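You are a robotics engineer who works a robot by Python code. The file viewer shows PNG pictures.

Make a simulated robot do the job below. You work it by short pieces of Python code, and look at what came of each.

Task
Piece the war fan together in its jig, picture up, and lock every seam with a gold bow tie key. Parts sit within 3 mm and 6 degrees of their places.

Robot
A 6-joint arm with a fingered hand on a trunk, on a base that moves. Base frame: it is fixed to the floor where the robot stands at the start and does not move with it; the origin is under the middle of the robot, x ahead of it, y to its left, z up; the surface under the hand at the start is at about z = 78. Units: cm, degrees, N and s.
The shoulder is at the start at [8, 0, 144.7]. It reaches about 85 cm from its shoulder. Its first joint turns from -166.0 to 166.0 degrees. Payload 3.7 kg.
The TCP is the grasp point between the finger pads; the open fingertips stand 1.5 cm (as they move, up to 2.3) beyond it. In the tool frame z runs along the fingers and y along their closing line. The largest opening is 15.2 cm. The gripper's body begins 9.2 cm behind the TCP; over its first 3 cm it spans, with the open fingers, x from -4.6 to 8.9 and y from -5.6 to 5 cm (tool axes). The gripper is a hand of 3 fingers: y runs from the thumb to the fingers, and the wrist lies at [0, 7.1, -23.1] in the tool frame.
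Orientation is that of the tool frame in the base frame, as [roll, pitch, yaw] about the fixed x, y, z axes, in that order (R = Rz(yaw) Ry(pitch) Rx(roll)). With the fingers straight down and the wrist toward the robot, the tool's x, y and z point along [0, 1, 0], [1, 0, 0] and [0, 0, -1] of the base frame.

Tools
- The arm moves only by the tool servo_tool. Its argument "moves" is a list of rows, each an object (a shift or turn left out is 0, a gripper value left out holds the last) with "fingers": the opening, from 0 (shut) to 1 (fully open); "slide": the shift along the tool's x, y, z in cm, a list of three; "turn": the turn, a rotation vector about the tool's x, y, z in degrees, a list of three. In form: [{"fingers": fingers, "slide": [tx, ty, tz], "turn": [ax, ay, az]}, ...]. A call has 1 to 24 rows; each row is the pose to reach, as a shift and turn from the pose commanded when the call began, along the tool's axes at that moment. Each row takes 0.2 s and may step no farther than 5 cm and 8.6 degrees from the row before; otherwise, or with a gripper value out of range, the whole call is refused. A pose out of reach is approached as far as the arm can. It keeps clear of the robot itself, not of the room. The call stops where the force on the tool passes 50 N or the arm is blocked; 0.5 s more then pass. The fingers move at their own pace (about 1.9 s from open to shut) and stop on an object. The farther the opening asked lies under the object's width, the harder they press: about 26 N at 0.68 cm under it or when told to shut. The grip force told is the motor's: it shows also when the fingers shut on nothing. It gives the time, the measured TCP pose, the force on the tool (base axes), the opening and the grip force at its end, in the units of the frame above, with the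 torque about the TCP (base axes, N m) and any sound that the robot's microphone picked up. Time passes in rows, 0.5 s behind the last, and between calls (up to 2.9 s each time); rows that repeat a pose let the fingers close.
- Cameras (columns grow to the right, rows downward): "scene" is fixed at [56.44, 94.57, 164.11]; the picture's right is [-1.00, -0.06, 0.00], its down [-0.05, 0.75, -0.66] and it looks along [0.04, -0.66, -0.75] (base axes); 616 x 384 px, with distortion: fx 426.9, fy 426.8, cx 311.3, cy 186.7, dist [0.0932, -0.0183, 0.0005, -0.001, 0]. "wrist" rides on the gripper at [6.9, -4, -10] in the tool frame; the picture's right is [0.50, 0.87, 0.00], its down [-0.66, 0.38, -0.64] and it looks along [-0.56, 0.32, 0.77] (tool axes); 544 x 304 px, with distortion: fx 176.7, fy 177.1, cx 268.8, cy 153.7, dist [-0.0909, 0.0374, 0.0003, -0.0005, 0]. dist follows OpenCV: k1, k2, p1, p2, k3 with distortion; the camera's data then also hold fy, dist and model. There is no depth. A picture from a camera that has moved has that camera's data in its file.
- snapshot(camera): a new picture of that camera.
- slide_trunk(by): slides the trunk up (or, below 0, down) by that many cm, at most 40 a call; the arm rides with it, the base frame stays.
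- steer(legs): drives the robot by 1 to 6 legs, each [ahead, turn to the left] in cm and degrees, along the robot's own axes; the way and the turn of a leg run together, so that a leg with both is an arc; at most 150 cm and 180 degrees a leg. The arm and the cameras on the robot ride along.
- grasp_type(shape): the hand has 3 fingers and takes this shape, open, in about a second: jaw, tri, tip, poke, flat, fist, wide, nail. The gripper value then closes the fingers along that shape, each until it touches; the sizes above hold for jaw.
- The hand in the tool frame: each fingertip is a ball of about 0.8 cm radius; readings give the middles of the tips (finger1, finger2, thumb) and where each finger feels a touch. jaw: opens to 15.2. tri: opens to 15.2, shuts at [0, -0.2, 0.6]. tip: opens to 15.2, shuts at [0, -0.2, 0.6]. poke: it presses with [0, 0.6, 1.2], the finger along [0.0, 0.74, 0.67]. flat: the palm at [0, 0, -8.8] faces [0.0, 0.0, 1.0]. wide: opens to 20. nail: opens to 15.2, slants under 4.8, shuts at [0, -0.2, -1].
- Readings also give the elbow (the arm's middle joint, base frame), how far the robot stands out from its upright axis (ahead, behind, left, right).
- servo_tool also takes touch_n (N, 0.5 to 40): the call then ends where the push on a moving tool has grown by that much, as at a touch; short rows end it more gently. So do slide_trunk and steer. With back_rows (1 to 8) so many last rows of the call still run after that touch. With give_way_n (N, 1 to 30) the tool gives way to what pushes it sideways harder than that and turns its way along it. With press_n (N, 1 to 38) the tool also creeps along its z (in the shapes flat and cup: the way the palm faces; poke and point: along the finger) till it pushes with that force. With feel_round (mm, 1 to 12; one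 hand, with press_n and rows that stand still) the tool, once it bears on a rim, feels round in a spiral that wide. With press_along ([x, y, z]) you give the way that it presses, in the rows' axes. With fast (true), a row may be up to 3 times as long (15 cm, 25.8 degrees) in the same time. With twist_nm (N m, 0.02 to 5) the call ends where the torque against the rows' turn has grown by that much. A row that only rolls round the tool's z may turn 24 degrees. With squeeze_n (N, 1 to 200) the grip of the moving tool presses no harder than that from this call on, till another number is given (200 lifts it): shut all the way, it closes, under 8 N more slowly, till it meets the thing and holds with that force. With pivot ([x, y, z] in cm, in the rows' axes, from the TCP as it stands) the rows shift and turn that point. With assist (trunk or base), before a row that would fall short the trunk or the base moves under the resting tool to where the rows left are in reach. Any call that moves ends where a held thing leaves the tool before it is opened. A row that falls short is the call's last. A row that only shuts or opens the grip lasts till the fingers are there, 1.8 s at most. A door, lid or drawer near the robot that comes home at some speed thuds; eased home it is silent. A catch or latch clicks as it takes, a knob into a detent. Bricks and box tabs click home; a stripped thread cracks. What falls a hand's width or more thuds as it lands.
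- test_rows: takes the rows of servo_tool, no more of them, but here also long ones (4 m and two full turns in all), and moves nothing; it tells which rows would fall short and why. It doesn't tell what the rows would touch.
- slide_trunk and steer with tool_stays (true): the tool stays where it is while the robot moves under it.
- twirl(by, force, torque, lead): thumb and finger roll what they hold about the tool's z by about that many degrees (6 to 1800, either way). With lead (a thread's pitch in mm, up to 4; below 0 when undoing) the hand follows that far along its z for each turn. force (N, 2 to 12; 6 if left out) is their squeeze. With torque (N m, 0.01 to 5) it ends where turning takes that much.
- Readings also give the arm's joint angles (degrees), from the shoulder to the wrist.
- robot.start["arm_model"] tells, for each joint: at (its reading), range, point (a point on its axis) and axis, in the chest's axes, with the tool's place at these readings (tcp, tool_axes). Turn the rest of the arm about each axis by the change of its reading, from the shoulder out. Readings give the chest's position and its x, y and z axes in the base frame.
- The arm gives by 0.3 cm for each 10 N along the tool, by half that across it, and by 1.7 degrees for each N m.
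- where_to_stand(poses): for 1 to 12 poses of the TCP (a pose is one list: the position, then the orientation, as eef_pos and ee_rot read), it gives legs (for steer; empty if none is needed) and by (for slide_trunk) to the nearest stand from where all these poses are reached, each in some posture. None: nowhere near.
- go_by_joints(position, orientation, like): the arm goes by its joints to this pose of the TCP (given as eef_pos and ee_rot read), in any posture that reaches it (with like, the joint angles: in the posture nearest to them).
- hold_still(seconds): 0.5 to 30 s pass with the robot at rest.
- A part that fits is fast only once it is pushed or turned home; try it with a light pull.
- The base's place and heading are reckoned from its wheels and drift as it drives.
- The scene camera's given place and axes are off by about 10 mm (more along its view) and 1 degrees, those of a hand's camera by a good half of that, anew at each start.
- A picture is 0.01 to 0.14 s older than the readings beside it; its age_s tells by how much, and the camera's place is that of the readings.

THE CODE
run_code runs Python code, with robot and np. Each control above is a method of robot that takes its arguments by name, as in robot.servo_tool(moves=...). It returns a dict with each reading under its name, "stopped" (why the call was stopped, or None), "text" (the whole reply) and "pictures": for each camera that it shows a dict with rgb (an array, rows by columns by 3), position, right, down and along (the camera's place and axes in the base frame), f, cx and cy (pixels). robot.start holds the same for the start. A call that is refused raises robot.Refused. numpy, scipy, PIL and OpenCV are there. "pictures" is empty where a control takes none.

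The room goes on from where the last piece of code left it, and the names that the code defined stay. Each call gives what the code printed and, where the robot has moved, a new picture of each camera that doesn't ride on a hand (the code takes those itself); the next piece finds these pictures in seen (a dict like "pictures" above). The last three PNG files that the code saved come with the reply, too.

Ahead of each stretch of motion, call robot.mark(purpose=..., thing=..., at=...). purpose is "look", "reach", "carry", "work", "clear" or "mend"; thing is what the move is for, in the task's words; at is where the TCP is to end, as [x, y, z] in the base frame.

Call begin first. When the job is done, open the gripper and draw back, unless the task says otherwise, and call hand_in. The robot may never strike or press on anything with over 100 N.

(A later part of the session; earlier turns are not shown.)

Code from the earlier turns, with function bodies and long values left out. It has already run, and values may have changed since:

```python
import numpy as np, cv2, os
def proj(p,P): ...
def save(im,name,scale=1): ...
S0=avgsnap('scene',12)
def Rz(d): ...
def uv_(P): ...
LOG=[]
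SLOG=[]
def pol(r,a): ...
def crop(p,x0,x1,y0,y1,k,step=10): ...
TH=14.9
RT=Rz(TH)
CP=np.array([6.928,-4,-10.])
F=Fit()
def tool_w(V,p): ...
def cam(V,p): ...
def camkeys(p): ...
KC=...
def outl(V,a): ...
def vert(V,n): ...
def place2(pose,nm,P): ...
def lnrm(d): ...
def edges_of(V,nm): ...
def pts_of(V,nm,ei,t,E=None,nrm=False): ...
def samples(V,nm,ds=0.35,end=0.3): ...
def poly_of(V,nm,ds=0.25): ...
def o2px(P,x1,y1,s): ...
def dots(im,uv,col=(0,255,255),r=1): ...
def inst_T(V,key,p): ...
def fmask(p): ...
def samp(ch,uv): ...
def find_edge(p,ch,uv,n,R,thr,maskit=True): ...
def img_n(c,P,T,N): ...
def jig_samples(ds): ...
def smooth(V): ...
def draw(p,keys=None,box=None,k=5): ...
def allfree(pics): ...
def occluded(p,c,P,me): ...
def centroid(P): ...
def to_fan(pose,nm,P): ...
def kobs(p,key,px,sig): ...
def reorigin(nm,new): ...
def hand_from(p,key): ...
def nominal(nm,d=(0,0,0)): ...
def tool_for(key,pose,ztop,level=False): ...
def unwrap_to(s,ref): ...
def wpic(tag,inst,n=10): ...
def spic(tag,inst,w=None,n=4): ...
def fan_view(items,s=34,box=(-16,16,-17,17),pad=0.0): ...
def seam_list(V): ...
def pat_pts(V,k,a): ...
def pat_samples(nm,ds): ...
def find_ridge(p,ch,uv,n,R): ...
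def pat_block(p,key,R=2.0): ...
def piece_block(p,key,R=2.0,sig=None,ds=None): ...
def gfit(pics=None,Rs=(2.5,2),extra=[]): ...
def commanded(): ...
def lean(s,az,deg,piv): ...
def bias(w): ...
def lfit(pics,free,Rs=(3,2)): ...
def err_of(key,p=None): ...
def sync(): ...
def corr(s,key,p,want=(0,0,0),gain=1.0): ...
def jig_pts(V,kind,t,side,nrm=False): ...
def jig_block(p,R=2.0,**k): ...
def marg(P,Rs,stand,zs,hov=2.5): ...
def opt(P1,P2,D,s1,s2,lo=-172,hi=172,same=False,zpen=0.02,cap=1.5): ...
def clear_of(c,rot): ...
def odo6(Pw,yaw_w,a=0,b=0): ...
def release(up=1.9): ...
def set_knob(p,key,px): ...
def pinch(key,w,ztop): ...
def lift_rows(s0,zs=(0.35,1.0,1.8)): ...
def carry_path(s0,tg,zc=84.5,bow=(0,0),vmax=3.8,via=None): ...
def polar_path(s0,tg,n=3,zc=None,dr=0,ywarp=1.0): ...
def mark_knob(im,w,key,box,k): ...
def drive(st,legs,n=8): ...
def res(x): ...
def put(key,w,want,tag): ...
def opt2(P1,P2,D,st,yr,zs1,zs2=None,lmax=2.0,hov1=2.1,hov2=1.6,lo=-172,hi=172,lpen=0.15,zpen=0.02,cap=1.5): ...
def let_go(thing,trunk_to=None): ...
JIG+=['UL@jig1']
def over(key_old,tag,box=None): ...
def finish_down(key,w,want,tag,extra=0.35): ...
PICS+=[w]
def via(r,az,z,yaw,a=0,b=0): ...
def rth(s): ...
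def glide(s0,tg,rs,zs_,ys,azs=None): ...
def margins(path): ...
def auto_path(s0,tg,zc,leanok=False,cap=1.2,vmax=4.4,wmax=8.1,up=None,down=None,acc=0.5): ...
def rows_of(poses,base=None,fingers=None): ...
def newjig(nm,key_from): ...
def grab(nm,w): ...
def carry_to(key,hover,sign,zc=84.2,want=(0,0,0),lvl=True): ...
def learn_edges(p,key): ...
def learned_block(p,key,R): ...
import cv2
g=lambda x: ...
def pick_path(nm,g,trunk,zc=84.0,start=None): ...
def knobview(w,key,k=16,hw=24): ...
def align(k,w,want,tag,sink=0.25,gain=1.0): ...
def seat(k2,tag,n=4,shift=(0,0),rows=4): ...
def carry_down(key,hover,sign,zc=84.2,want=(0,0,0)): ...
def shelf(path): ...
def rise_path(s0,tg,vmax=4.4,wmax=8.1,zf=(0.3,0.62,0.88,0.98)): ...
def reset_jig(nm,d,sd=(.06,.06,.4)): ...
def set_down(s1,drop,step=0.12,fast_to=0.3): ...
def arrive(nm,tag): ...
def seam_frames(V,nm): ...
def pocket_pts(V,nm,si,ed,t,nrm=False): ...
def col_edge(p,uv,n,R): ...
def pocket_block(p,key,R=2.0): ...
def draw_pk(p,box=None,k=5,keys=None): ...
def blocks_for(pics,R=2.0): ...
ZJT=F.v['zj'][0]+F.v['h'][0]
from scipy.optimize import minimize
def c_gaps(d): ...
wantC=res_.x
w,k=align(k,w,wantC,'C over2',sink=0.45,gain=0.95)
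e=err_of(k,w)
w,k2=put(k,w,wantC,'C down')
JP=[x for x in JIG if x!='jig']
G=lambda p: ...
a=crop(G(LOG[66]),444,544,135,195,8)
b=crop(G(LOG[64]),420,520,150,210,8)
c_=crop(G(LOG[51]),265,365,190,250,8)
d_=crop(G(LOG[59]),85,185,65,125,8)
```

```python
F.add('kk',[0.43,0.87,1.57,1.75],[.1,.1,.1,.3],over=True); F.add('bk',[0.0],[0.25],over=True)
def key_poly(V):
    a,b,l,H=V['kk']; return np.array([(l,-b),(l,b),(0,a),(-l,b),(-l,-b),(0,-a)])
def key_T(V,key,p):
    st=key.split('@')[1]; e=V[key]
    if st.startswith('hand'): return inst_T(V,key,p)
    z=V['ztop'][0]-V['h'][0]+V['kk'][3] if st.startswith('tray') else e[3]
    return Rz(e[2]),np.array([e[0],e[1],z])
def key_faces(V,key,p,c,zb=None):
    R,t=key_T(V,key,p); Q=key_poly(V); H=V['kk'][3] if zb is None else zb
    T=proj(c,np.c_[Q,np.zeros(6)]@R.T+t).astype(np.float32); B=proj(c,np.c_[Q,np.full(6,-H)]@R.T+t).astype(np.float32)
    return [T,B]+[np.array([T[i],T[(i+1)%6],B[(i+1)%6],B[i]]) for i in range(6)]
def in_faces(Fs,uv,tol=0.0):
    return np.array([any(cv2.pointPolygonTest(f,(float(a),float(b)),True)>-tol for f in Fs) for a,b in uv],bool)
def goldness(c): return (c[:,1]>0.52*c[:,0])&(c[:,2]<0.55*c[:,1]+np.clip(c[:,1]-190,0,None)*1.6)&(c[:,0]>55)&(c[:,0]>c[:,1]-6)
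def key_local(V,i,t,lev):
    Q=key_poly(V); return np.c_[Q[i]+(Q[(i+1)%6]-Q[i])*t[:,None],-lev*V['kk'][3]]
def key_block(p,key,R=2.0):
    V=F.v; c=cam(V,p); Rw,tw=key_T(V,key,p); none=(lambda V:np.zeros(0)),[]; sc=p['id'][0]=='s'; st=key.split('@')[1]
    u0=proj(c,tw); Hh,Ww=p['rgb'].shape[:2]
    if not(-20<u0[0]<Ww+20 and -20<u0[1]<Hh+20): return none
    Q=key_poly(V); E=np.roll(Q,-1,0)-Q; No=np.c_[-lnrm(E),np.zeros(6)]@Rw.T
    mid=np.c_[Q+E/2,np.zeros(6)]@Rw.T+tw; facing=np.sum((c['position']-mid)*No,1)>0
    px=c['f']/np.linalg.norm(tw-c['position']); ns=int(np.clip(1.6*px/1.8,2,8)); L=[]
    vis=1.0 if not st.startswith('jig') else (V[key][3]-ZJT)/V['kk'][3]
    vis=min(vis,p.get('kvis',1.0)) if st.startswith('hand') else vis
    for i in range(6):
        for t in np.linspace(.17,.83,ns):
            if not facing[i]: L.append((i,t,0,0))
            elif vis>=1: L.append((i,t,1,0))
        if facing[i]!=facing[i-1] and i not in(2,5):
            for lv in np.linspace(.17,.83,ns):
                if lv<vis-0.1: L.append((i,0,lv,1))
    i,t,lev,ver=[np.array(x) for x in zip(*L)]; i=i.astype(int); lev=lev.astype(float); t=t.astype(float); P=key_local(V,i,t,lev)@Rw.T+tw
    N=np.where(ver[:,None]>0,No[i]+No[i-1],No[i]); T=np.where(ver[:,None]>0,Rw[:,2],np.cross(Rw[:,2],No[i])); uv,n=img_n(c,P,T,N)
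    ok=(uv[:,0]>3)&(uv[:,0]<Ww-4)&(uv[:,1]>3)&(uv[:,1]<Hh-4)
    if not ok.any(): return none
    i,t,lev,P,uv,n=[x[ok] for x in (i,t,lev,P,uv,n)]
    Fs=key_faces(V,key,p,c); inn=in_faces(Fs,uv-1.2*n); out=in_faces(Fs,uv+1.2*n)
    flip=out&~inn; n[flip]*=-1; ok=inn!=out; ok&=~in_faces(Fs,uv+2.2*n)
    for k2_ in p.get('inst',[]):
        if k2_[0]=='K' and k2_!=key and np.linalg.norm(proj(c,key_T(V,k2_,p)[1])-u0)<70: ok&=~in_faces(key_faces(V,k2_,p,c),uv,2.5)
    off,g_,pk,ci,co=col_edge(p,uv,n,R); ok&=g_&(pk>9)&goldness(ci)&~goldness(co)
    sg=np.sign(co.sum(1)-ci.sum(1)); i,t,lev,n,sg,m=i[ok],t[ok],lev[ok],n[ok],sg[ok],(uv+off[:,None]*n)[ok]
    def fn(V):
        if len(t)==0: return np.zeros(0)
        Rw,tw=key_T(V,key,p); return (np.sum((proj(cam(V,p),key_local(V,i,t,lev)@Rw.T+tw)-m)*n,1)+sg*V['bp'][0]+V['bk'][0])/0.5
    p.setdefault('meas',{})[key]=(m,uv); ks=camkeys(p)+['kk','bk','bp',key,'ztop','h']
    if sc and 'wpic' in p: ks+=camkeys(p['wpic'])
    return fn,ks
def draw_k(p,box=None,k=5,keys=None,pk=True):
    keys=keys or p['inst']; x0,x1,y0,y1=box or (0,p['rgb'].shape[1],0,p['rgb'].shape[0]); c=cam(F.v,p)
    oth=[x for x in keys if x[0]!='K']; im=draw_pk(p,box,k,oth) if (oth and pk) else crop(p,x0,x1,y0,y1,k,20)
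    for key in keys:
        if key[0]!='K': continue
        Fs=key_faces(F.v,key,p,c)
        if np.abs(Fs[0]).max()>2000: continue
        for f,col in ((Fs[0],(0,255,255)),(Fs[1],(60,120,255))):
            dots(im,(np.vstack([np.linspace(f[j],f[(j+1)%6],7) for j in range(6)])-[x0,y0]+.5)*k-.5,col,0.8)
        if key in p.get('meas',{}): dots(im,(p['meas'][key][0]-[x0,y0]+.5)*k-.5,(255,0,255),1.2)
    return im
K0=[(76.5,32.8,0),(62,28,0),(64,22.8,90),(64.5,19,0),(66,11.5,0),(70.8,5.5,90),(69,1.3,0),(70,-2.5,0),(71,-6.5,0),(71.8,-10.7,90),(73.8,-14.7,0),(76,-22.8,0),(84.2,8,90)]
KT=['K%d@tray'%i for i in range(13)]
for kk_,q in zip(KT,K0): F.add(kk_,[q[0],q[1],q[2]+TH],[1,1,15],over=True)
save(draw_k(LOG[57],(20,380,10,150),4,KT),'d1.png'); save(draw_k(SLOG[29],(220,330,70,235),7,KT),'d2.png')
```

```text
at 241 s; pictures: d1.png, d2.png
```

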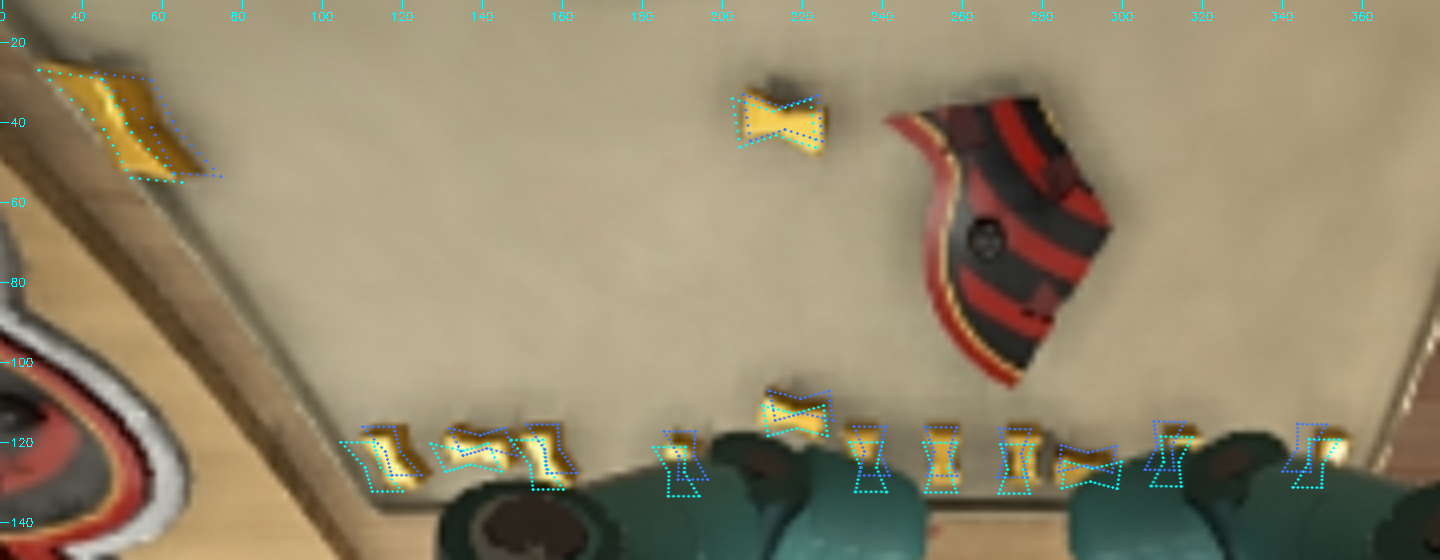

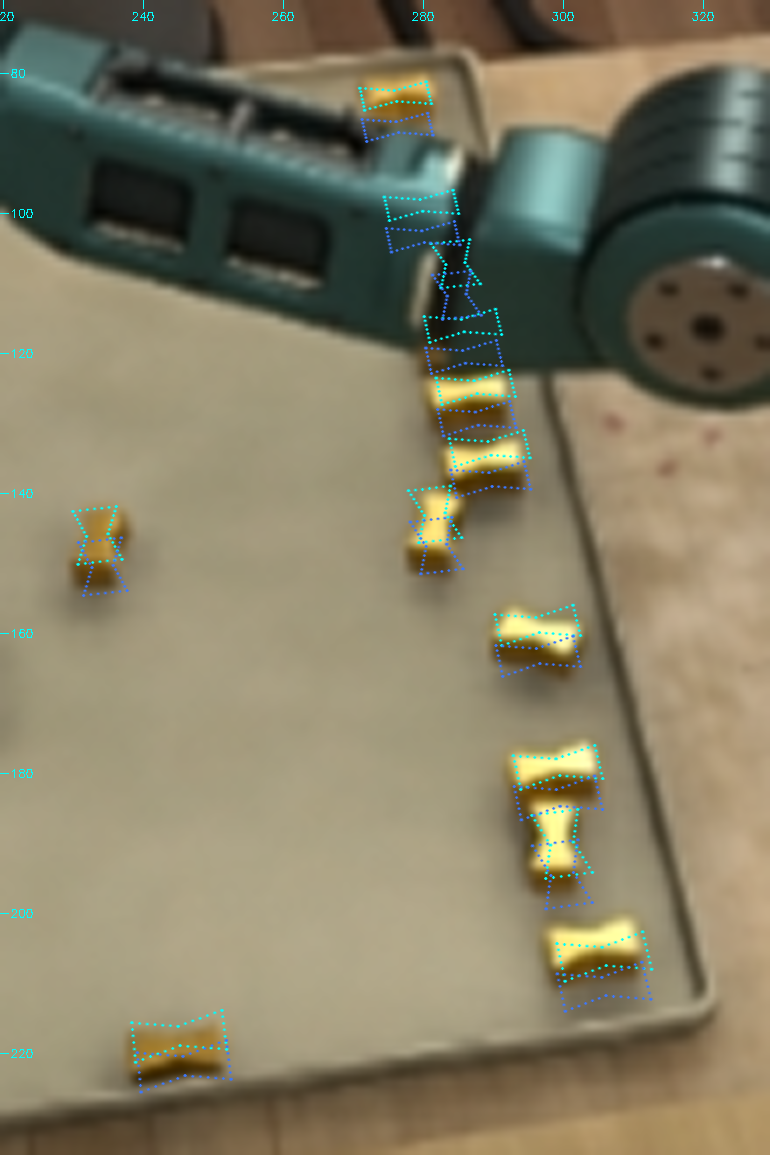

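```python
def goldmap(p):
    if 'gm' not in p:
        c=p['rgb'].reshape(-1,3); p['gm']=(goldness(c)&((c[:,0]-c[:,2]>0.5*c[:,0])|(c[:,1]>215))).reshape(p['rgb'].shape[:2]).astype(np.float32)
    return p['gm']
gx,gy=np.meshgrid(np.linspace(-.9,.9,7),np.linspace(-.8,.8,3)); 
def key_score(key,pics):
    V=F.v; a,b,l,H=V['kk']; s=0
    Pin=np.vstack([np.c_[gx.ravel()*l,(gy*(a+(b-a)*np.abs(gx))).ravel(),np.full(gx.size,z)] for z in (-0.1,-H+0.15)])
    for p,c in pics:
        R,t=key_T(V,key,p); uv=proj(c,Pin@R.T+t); s+=np.sum(samp(p['gm'],uv)*(1-samp(p['fmf'],uv))+0.6*samp(p['fmf'],uv))
    return s
KP=[LOG[i] for i in (41,42,43,50,51,57,58,59,64)]+[S0]
for p in KP: goldmap(p); p['fmf']=fmask(p).astype(np.float32)
pc=[(p,cam(F.v,p)) for p in KP]
F.v['kk'][3]=1.5
for kk_ in KT:
    x0=F.v[kk_].copy()
    def cost(x): F.v[kk_][:]=x0+x*[1,1,15]; return -key_score(kk_,pc)
    bst=min((minimize(cost,np.array([0,0,a]),method='Nelder-Mead',options=dict(initial_simplex=np.array([0,0,a])+np.vstack([np.zeros(3),np.eye(3)*0.5]),xatol=0.03,fatol=0.1)) for a in (-1,0.3)),key=lambda r:r.fun)
    cost(bst.x); F.add(kk_,F.v[kk_],[.5,.5,10],over=True); print(kk_,F.v[kk_].round(1))
for p in KP+[LOG[49],LOG[65],LOG[66],LOG[33],LOG[34],LOG[21],LOG[22]]:
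    p['inst']=[x for x in p['inst'] if x[0]!='K']+KT
KP2=KP+[LOG[49],LOG[65],LOG[66],LOG[33],LOG[34],LOG[21],LOG[22]]
for R_ in (3,2,1.5):
    F.solve([key_block(p,x,R_ if p['id'][0]=='w' else 1.5) for p in KP2 for x in KT],KT+['kk','bk'],iters=3,verbose=True)
F.show('kk','bk',*KT)
save(np.vstack([draw_k(LOG[57],(20,380,10,150),4,KT),draw_k(LOG[58],(0,360,45,235),4,KT)]),'d1.png'); save(draw_k(LOG[42],(170,340,5,265),5,KT),'d2.png')
```

```text
K0@tray [76.7 33.1  8.8]
K1@tray [62.5 27.1 20.5]
K2@tray [64.4 22.2 98.1]
K3@tray [64.8 18.7 14.2]
K4@tray [ 65.9  11.7 -13.7]
K5@tray [70.7  5.6 87.3]
K6@tray [69.3  1.7 16.8]
K7@tray [70.5 -2.6 13.2]
K8@tray [71.5 -7.  22. ]
K9@tray [ 71.8 -10.3  99.5]
K10@tray [ 73.8 -15.1  10.4]
K11@tray [ 76.2 -23.7  -3.9]
K12@tray [84.3  7.7 92.7]
it 2 rms 1.01 n 1929
it 2 rms 0.93 n 2114
it 2 rms 0.9 n 2197
kk [0.39 0.87 1.57 1.53] +- [0. 0. 0. 0.]
bk [0.16] +- [0.02]
K0@tray [76.63 33.12  8.56] +- [0.   0.   0.19]
K1@tray [62.57 27.1  17.26] +- [0.01 0.01 0.49]
K2@tray [64.38 22.29 94.92] +- [0.01 0.01 0.41]
K3@tray [64.74 18.67 14.79] +- [0.01 0.01 0.26]
K4@tray [ 66.03  11.67 -16.35] +- [0.01 0.01 0.27]
K5@tray [70.81  5.69 87.04] +- [0.01 0.01 0.43]
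K6@tray [69.26  1.65 15.02] +- [0.02 0.01 0.27]
K7@tray [70.42 -2.58 14.13] +- [0.01 0.01 0.28]
K8@tray [71.55 -6.81 14.33] +- [0.01 0.01 0.28]
K9@tray [ 71.74 -10.47  99.67] +- [0.01 0.01 0.72]
K10@tray [ 73.77 -15.05   4.98] +- [0.04 0.08 3.23]
K11@tray [ 76.07 -23.82  15.78] +- [0.01 0.02 0.74]
K12@tray [84.24  7.77 92.08] +- [0.   0.   0.17]
at 241 s; pictures: d1.png, d2.png
```

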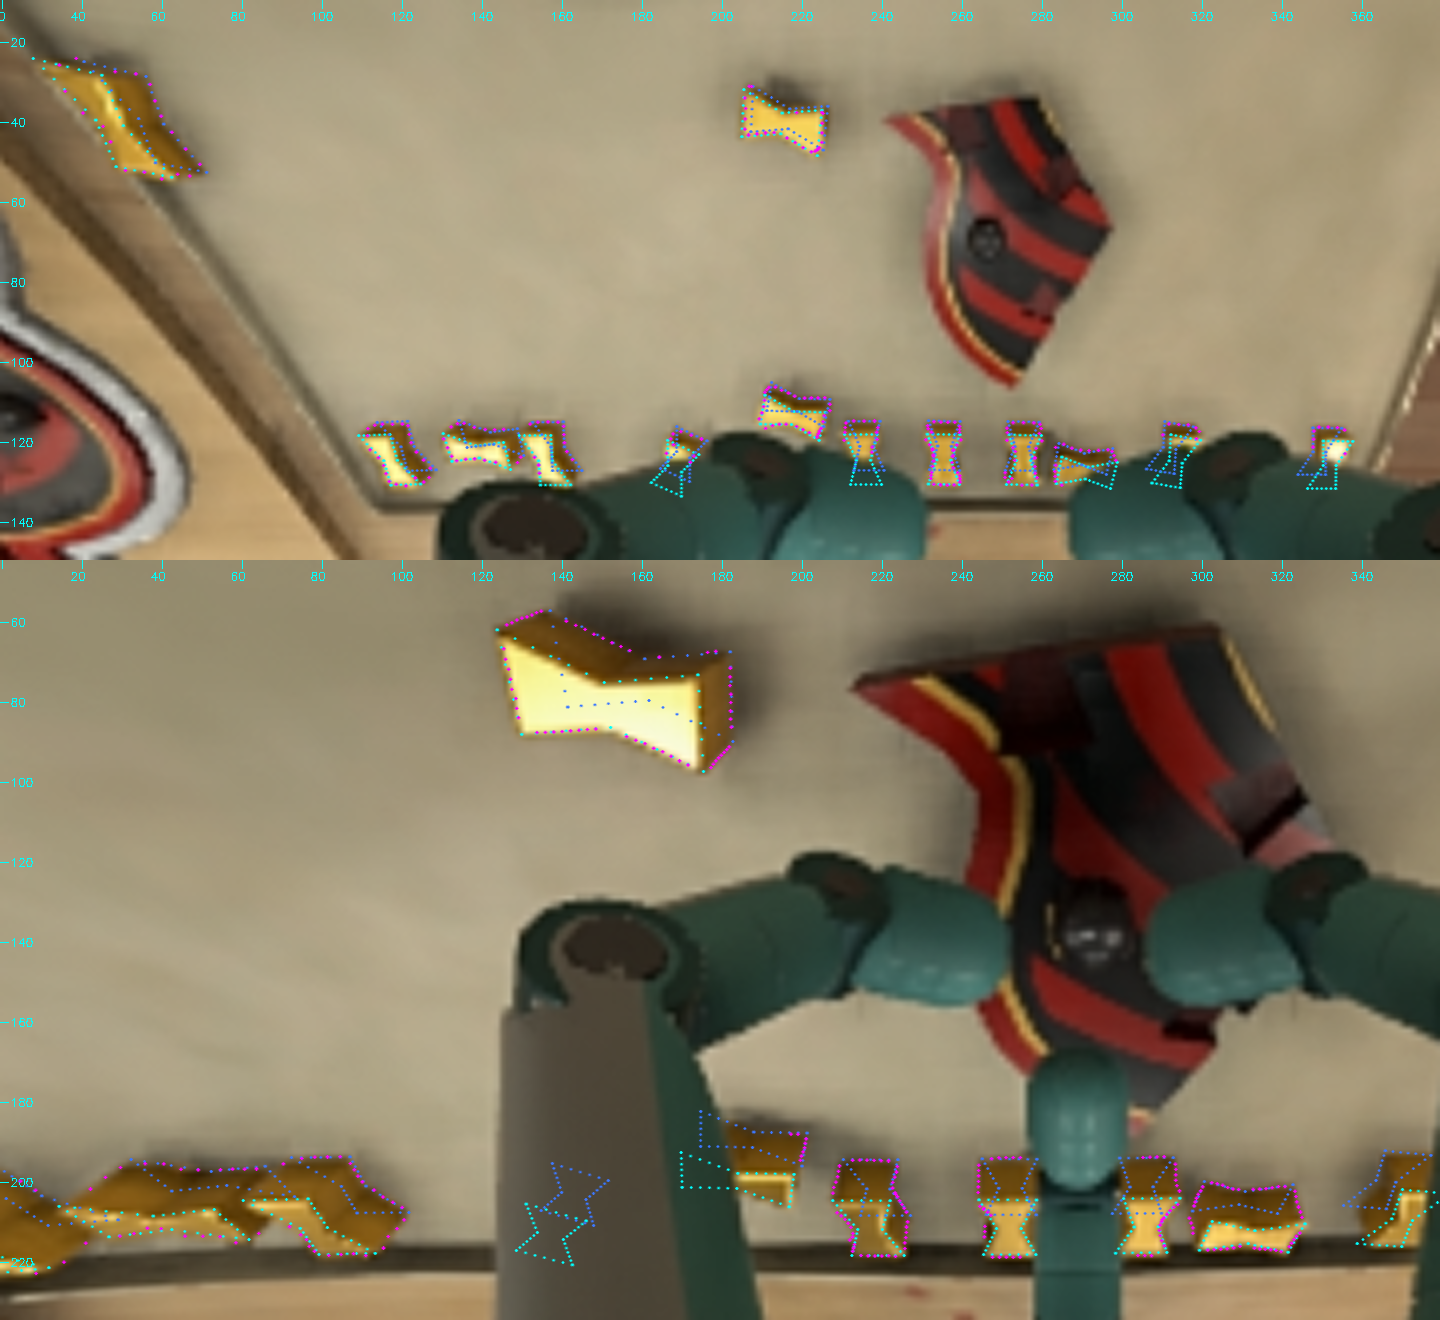

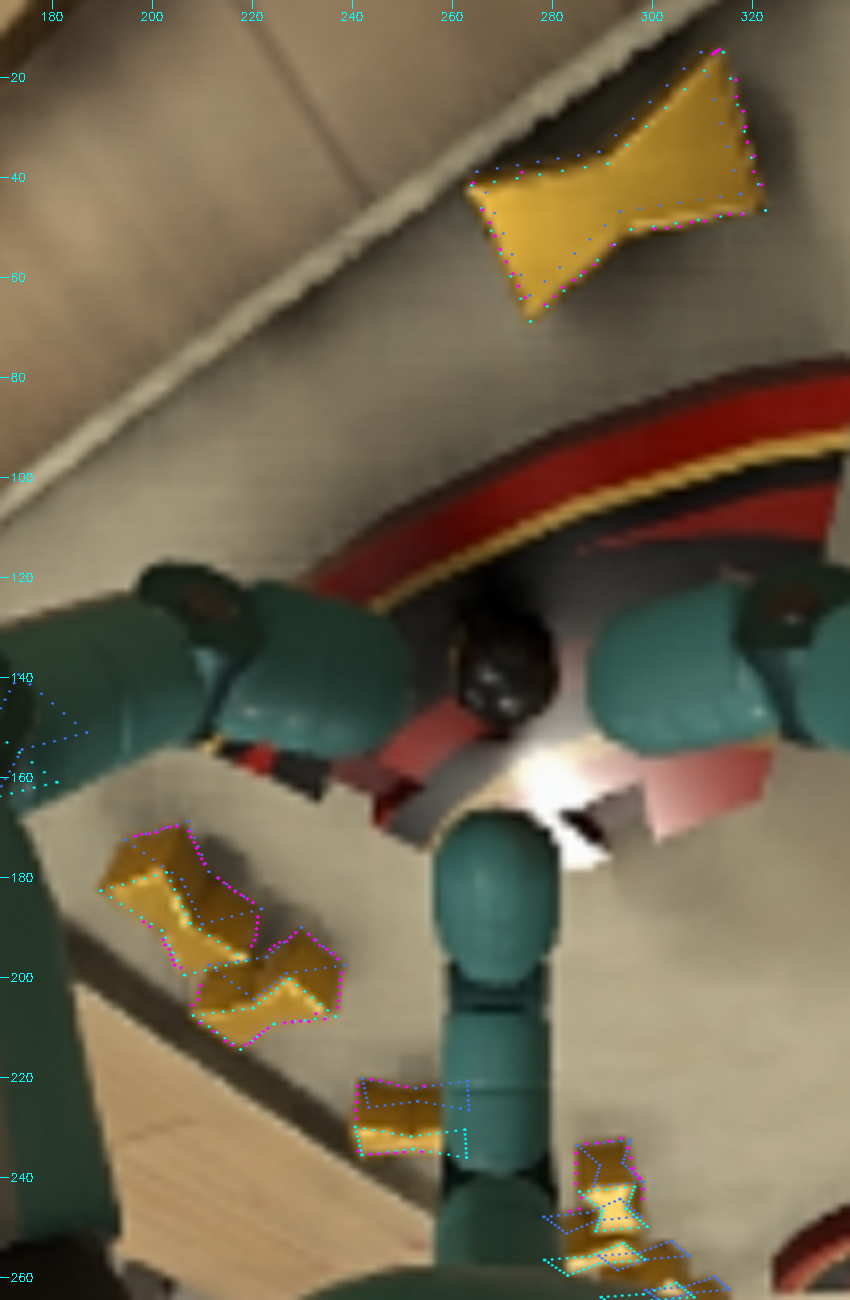

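```python
def face_view(p,key,seam,s=120,hw=2.0):
    nm=key.split('@')[0]; sf=[x for x in seam_frames(F.v,nm) if x[0]==seam][0]; R,t=inst_T(F.v,key,p); c=cam(F.v,p)
    us=np.arange(-hw,hw,1/s); zs=-np.arange(-0.5,1.5,1/s); U,Z=np.meshgrid(us,zs)
    P=sf[1]+sf[3]*F.v['gap'][0]/2-KC[nm]+U[...,None]*sf[2]; uv=proj(c,np.dstack([P,Z])@R.T+t).astype(np.float32)
    im=np.ascontiguousarray(255*(np.clip(cv2.remap(p['rgb'],uv[...,0],uv[...,1],cv2.INTER_CUBIC),0,255)/255)**0.6).astype(np.uint8)
    for z in np.arange(0,1.21,0.2): y=int((z+0.5)*s); cv2.line(im,(0,y),(25,y),(0,255,255),1); cv2.line(im,(int(hw*s)-8,y),(int(hw*s)+8,y),(0,255,255),1); cv2.putText(im,'%.1f'%z,(28,y+4),0,0.4,(0,255,255),1)
    return im
kLR=[x for x in JIG if x[:2]=='LR'][0]; kUR='UR@jig2'; kB='B@jig133'
lfit([LOG[62]],[]) if False else None
save(np.vstack([np.hstack([face_view(LOG[63],kLR,'c4'),face_view(LOG[61],kLR,'c4'),face_view(LOG[60],kLR,'c4')]),np.hstack([face_view(LOG[48],kB,'c3'),face_view(LOG[56],kUR,'c5'),face_view(LOG[42],'C@tray','c2')])]),'d1.png')
# finger planes
def finger_view(p,az,off=0.0,s=70):
    c=cam(F.v,p); t,R=tool_w(F.v,p); d=np.r_[pol(1,az),0]; n=np.r_[lnrm(pol(1,az)),0]; n*=np.sign(n@CP)
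    rr=np.arange(0,9,1/s); zz=np.arange(-8,1.0,1/s); Rr,Z=np.meshgrid(rr,zz); P=Rr[...,None]*d+off*n+Z[...,None]*np.array([0,0,1.])
    uv=proj(c,P@R.T+t).astype(np.float32); im=np.ascontiguousarray(255*(np.clip(cv2.remap(p['rgb'],uv[...,0],uv[...,1],cv2.INTER_CUBIC),0,255)/255)**0.6).astype(np.uint8)
    for x in range(9):
        for z in range(-8,1): cv2.circle(im,(int(x*s),int((z+8)*s)),2,(255,255,0),-1)
    return im
print(LOG[64]['state']['fingertips'],LOG[65]['state']['fingertips'])
save(np.vstack([np.hstack([finger_view(LOG[64],30,0),finger_view(LOG[64],30,0.9)]),np.hstack([finger_view(LOG[65],30,0),finger_view(LOG[65],30,0.9)])]),'d2.png')
```

```text
[[1.99, 1.2, -1.05], [-2.05, 1.2, -0.99], [0.0, -2.42, -0.88]] [[1.29, 0.68, -0.97], [-1.24, 0.64, -1.16], [-0.05, -1.61, -1.1]]
at 241 s; pictures: d1.png, d2.png
```

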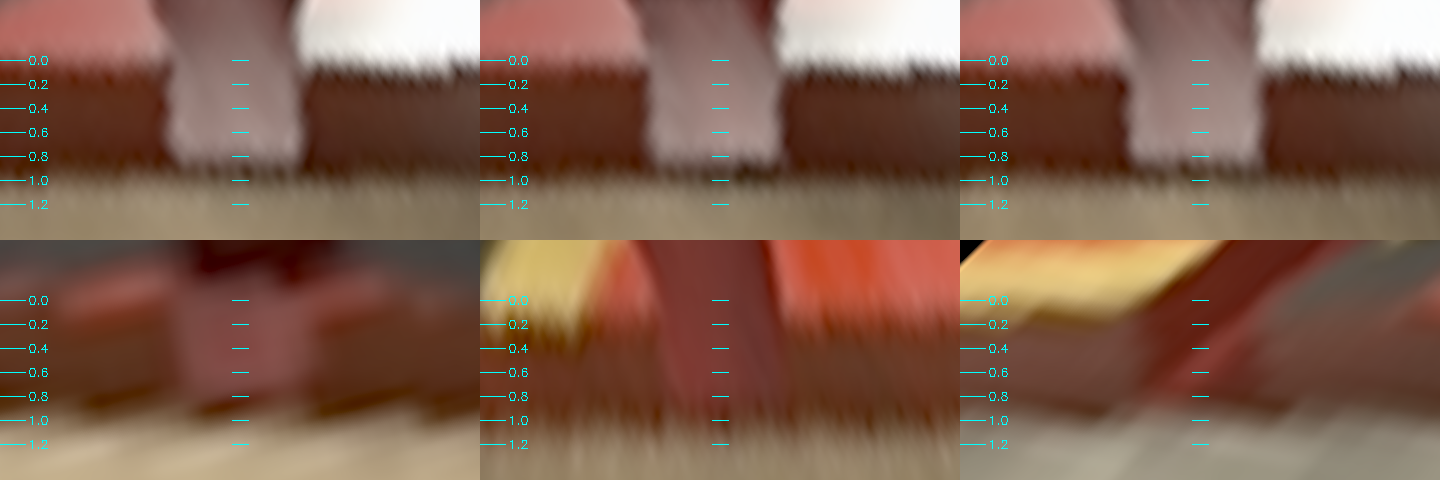

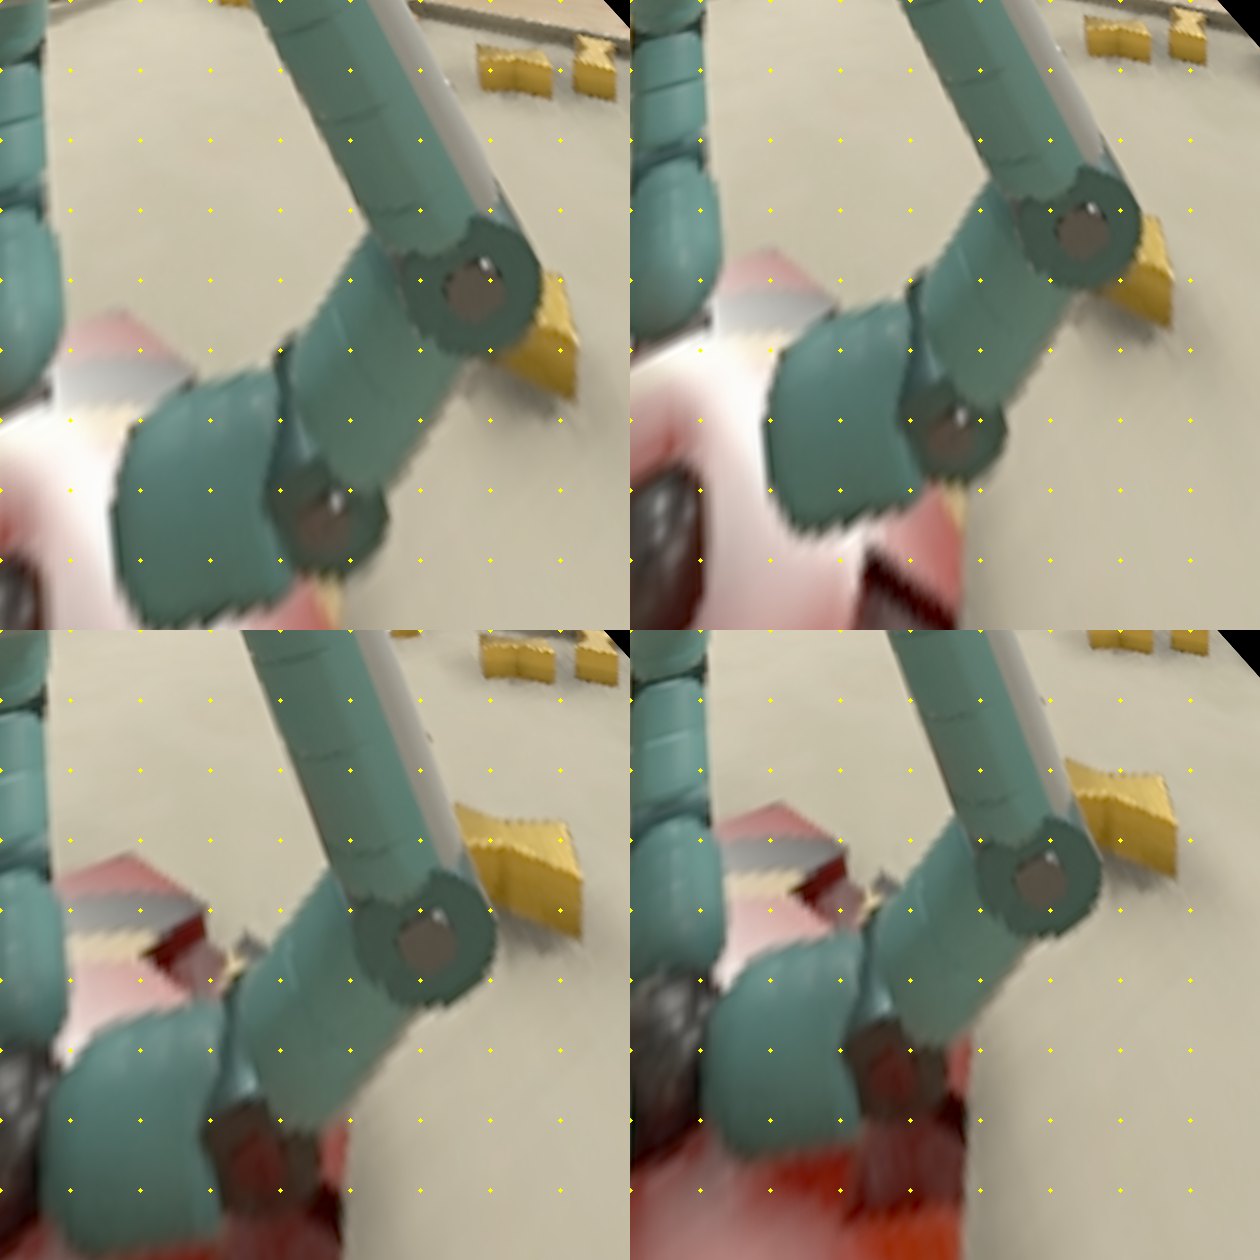

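```python
for i in range(0,13):
    st=LOG[i]['state']; print(i,LOG[i]['tag'],st.get('shape'),st['gripper_width'],st['grip_force'],st['eef_pos'][2],st.get('fingertips'),st.get('touch'))
def finger_view(p,az,off=0.0,s=55):
    c=cam(F.v,p); t,R=tool_w(F.v,p); d=np.r_[pol(1,az),0]; n=np.r_[lnrm(pol(1,az)),0]; n*=np.sign(n@CP)
    rr=np.arange(0,9,1/s); zz=np.arange(-8,3.0,1/s); Rr,Z=np.meshgrid(rr,zz); P=Rr[...,None]*d+off*n+Z[...,None]*np.array([0,0,1.])
    uv=proj(c,P@R.T+t).astype(np.float32); im=np.ascontiguousarray(255*(np.clip(cv2.remap(p['rgb'],uv[...,0],uv[...,1],cv2.INTER_CUBIC),0,255)/255)**0.6).astype(np.uint8)
    for x in range(9):
        for z in range(-8,3): cv2.circle(im,(int(x*s),int((z+8)*s)),2,(255,255,0) if z else (255,0,0),-1)
    return im
save(np.hstack([finger_view(LOG[i],30,0.9) for i in (5,7,8)]),'d1.png'); save(crop(LOG[7],100,440,60,290,4),'d2.png')
```

```text
0 start jaw 15.2 0.0 92.25 [[7.3, 4.14, 0.61], [-7.23, 4.15, 0.58], [0.07, -8.35, 0.56]] None
1 under jaw 5.89 0.1 92.31 [[3.31, 1.92, 0.51], [-3.3, 1.87, 0.56], [0.07, -3.88, 0.62]] None
2 S1arr jaw 5.95 0.0 92.37 [[3.31, 1.92, 0.51], [-3.3, 1.87, 0.56], [0.07, -3.88, 0.62]] None
3 UR far jaw 5.95 0.1 90.41 [[3.31, 1.92, 0.51], [-3.3, 1.87, 0.56], [0.07, -3.88, 0.62]] None
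4 UR far2 jaw 5.95 0.1 90.43 [[3.31, 1.92, 0.51], [-3.3, 1.87, 0.56], [0.07, -3.88, 0.62]] None
5 UR hover jaw 4.13 0.0 84.95 [[1.95, 1.23, 0.36], [-2.06, 1.19, 0.45], [0.0, -2.57, 0.49]] None
6 UR touch jaw 3.6 0.0 81.32 [[2.2, 1.29, 0.6], [-2.22, 1.25, 0.58], [0.0, -2.61, 0.58]] None
7 UR touch2 jaw 3.52 0.0 81.22 [[2.2, 1.29, 0.6], [-2.22, 1.25, 0.58], [0.0, -2.61, 0.58]] [None, [-2.07, 1.17, 1.58], None]
8 UR grip jaw 1.28 12.9 81.63 [[1.01, 0.65, 0.45], [-1.12, 0.57, 0.46], [-0.03, -0.71, 0.31]] [[0.58, 0.43, 1.1], [-0.73, 0.48, 0.97], [-0.09, -0.53, 1.02]]
9 nail open nail 14.26 0.1 83.0 [[7.15, 4.04, 0.66], [-7.17, 4.23, 0.68], [-0.03, -8.3, 0.66]] None
10 nail pre nail 2.94 0.1 81.54 [[2.02, 1.14, -0.92], [-1.99, 1.15, -1.0], [-0.06, -2.35, -0.98]] None
11 nail touch nail 2.88 0.1 79.5 [[1.95, 1.08, -0.99], [-1.99, 1.15, -1.0], [-0.06, -2.35, -0.98]] [[2.12, 1.07, -0.22], [-1.96, 1.13, -0.15], None]
12 nail grip nail 1.5 5.1 79.44 [[1.26, 0.83, -1.01], [-1.33, 0.77, -1.03], [-0.02, -1.43, -1.16]] [[0.78, 0.47, -0.83], [-0.94, 0.61, -0.77], [-0.09, -0.91, -1.03]]
at 241 s; pictures: d1.png, d2.png
```

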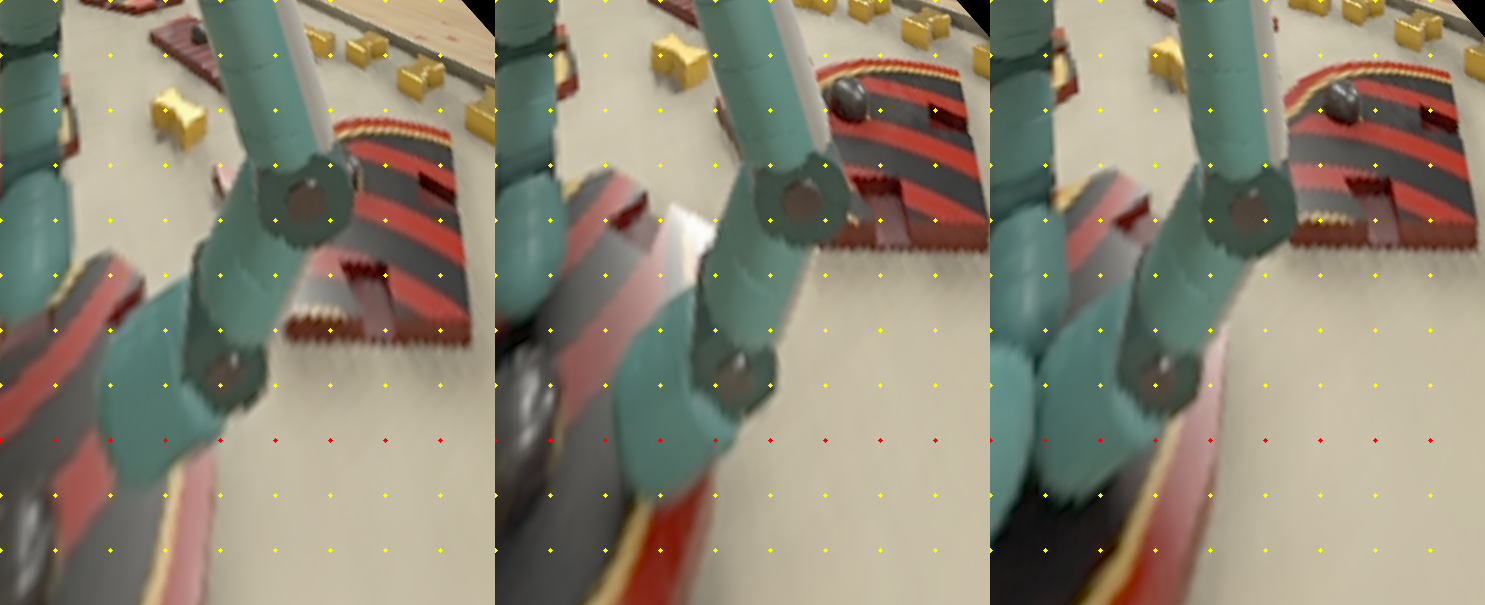

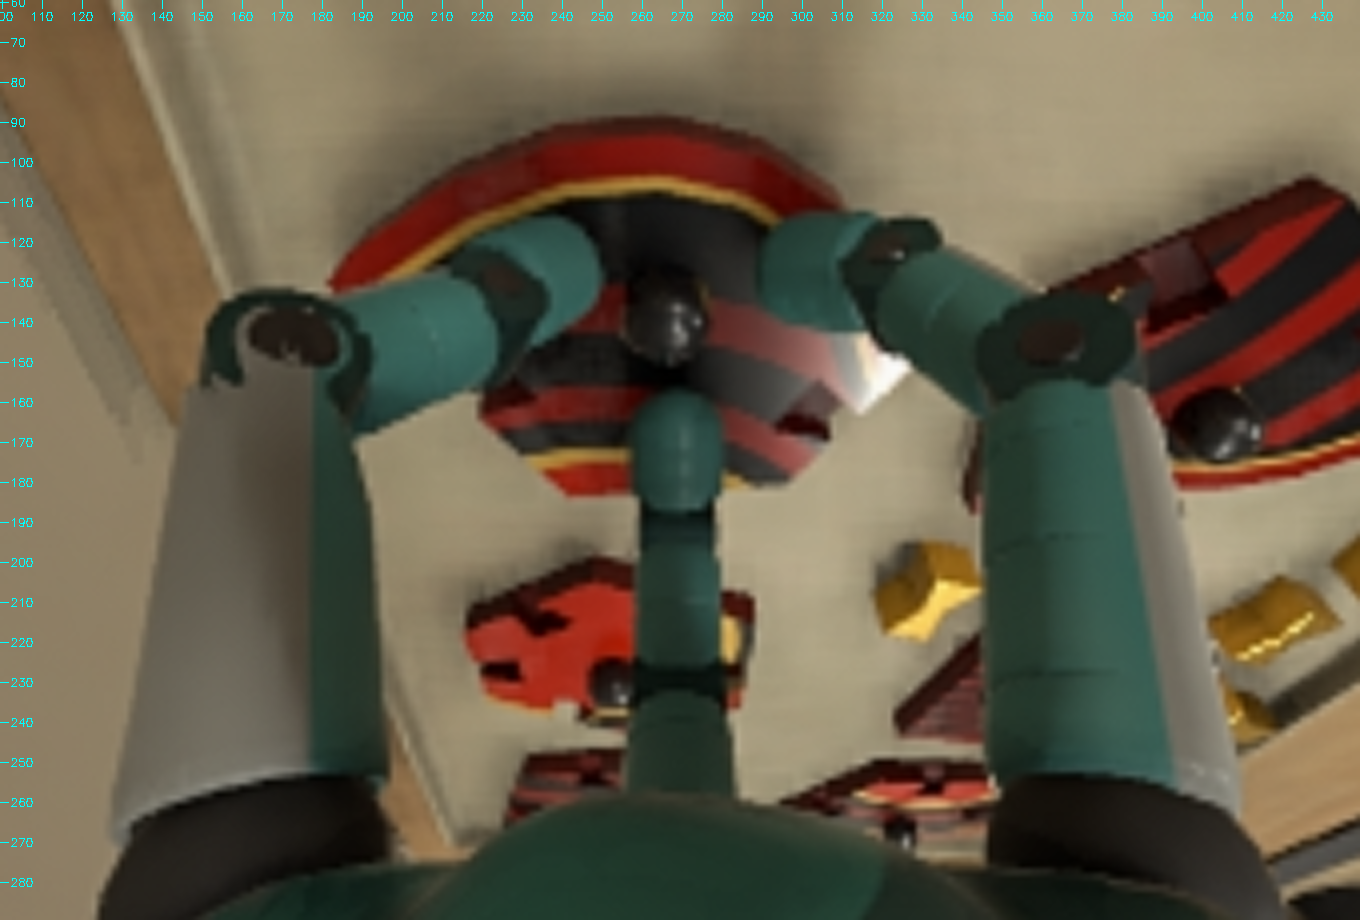

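```python
zf=F.v['ztop'][0]-F.v['h'][0]; print(zf)
def bench_view(p,z,u0,u1,v0,v1,s=30):
    c=cam(F.v,p); us=u1-(np.arange(int((u1-u0)*s))+.5)/s; vs=v1-(np.arange(int((v1-v0)*s))+.5)/s; U,Vv=np.meshgrid(us,vs,indexing='ij')
    uv=proj(c,np.stack([U,Vv,U*0+z],-1)@RT.T).astype(np.float32); im=np.ascontiguousarray(np.clip(cv2.remap(p['rgb'],uv[...,0],uv[...,1],cv2.INTER_CUBIC),0,255).astype(np.uint8))
    for u in range(int(np.ceil(u0)),int(u1)+1):
        y=int((u1-u)*s); cv2.line(im,(0,y),(10,y),(0,255,255),1); cv2.putText(im,str(u),(12,y+4),0,0.4,(0,255,255),1)
        for v in range(int(np.ceil(v0)),int(v1)+1): cv2.circle(im,(int((v1-v)*s),y),1,(0,255,255),-1)
    for v in range(int(np.ceil(v0)),int(v1)+1,2): cv2.putText(im,str(v),(int((v1-v)*s)-8,12),0,0.4,(0,255,255),1)
    return im
for x in KT: print(x,uv_(F.v[x][:2])[:2].round(2),round(F.v[x][2]-TH,1))
save(np.vstack([bench_view(LOG[i],zf,60,72,-46,17,26) for i in (57,58,42,41)]),'d1.png')
save(np.vstack([np.hstack([bench_view(LOG[i],z,72,90,8,20,40) for i in (42,41,50)]) for z in (zf,)]),'d2.png')
```

```text
78.53378113401673
K0@tray [82.57 12.3 ] -6.3
K1@tray [67.43 10.11] 2.4
K2@tray [67.95  4.98] 80.0
K3@tray [67.37  1.4 ] -0.1
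K4@tray [66.81 -5.7 ] -31.3
K5@tray [ 69.89 -12.71] 72.1
K6@tray [ 67.36 -16.21] 0.1
K7@tray [ 67.39 -20.6 ] -0.8
K8@tray [ 67.39 -24.98] -0.6
K9@tray [ 66.63 -28.56] 84.8
K10@tray [ 67.42 -33.51] -9.9
K11@tray [ 67.38 -42.58] 0.9
K12@tray [ 83.41 -14.15] 77.2
at 241 s; pictures: d1.png, d2.png
```

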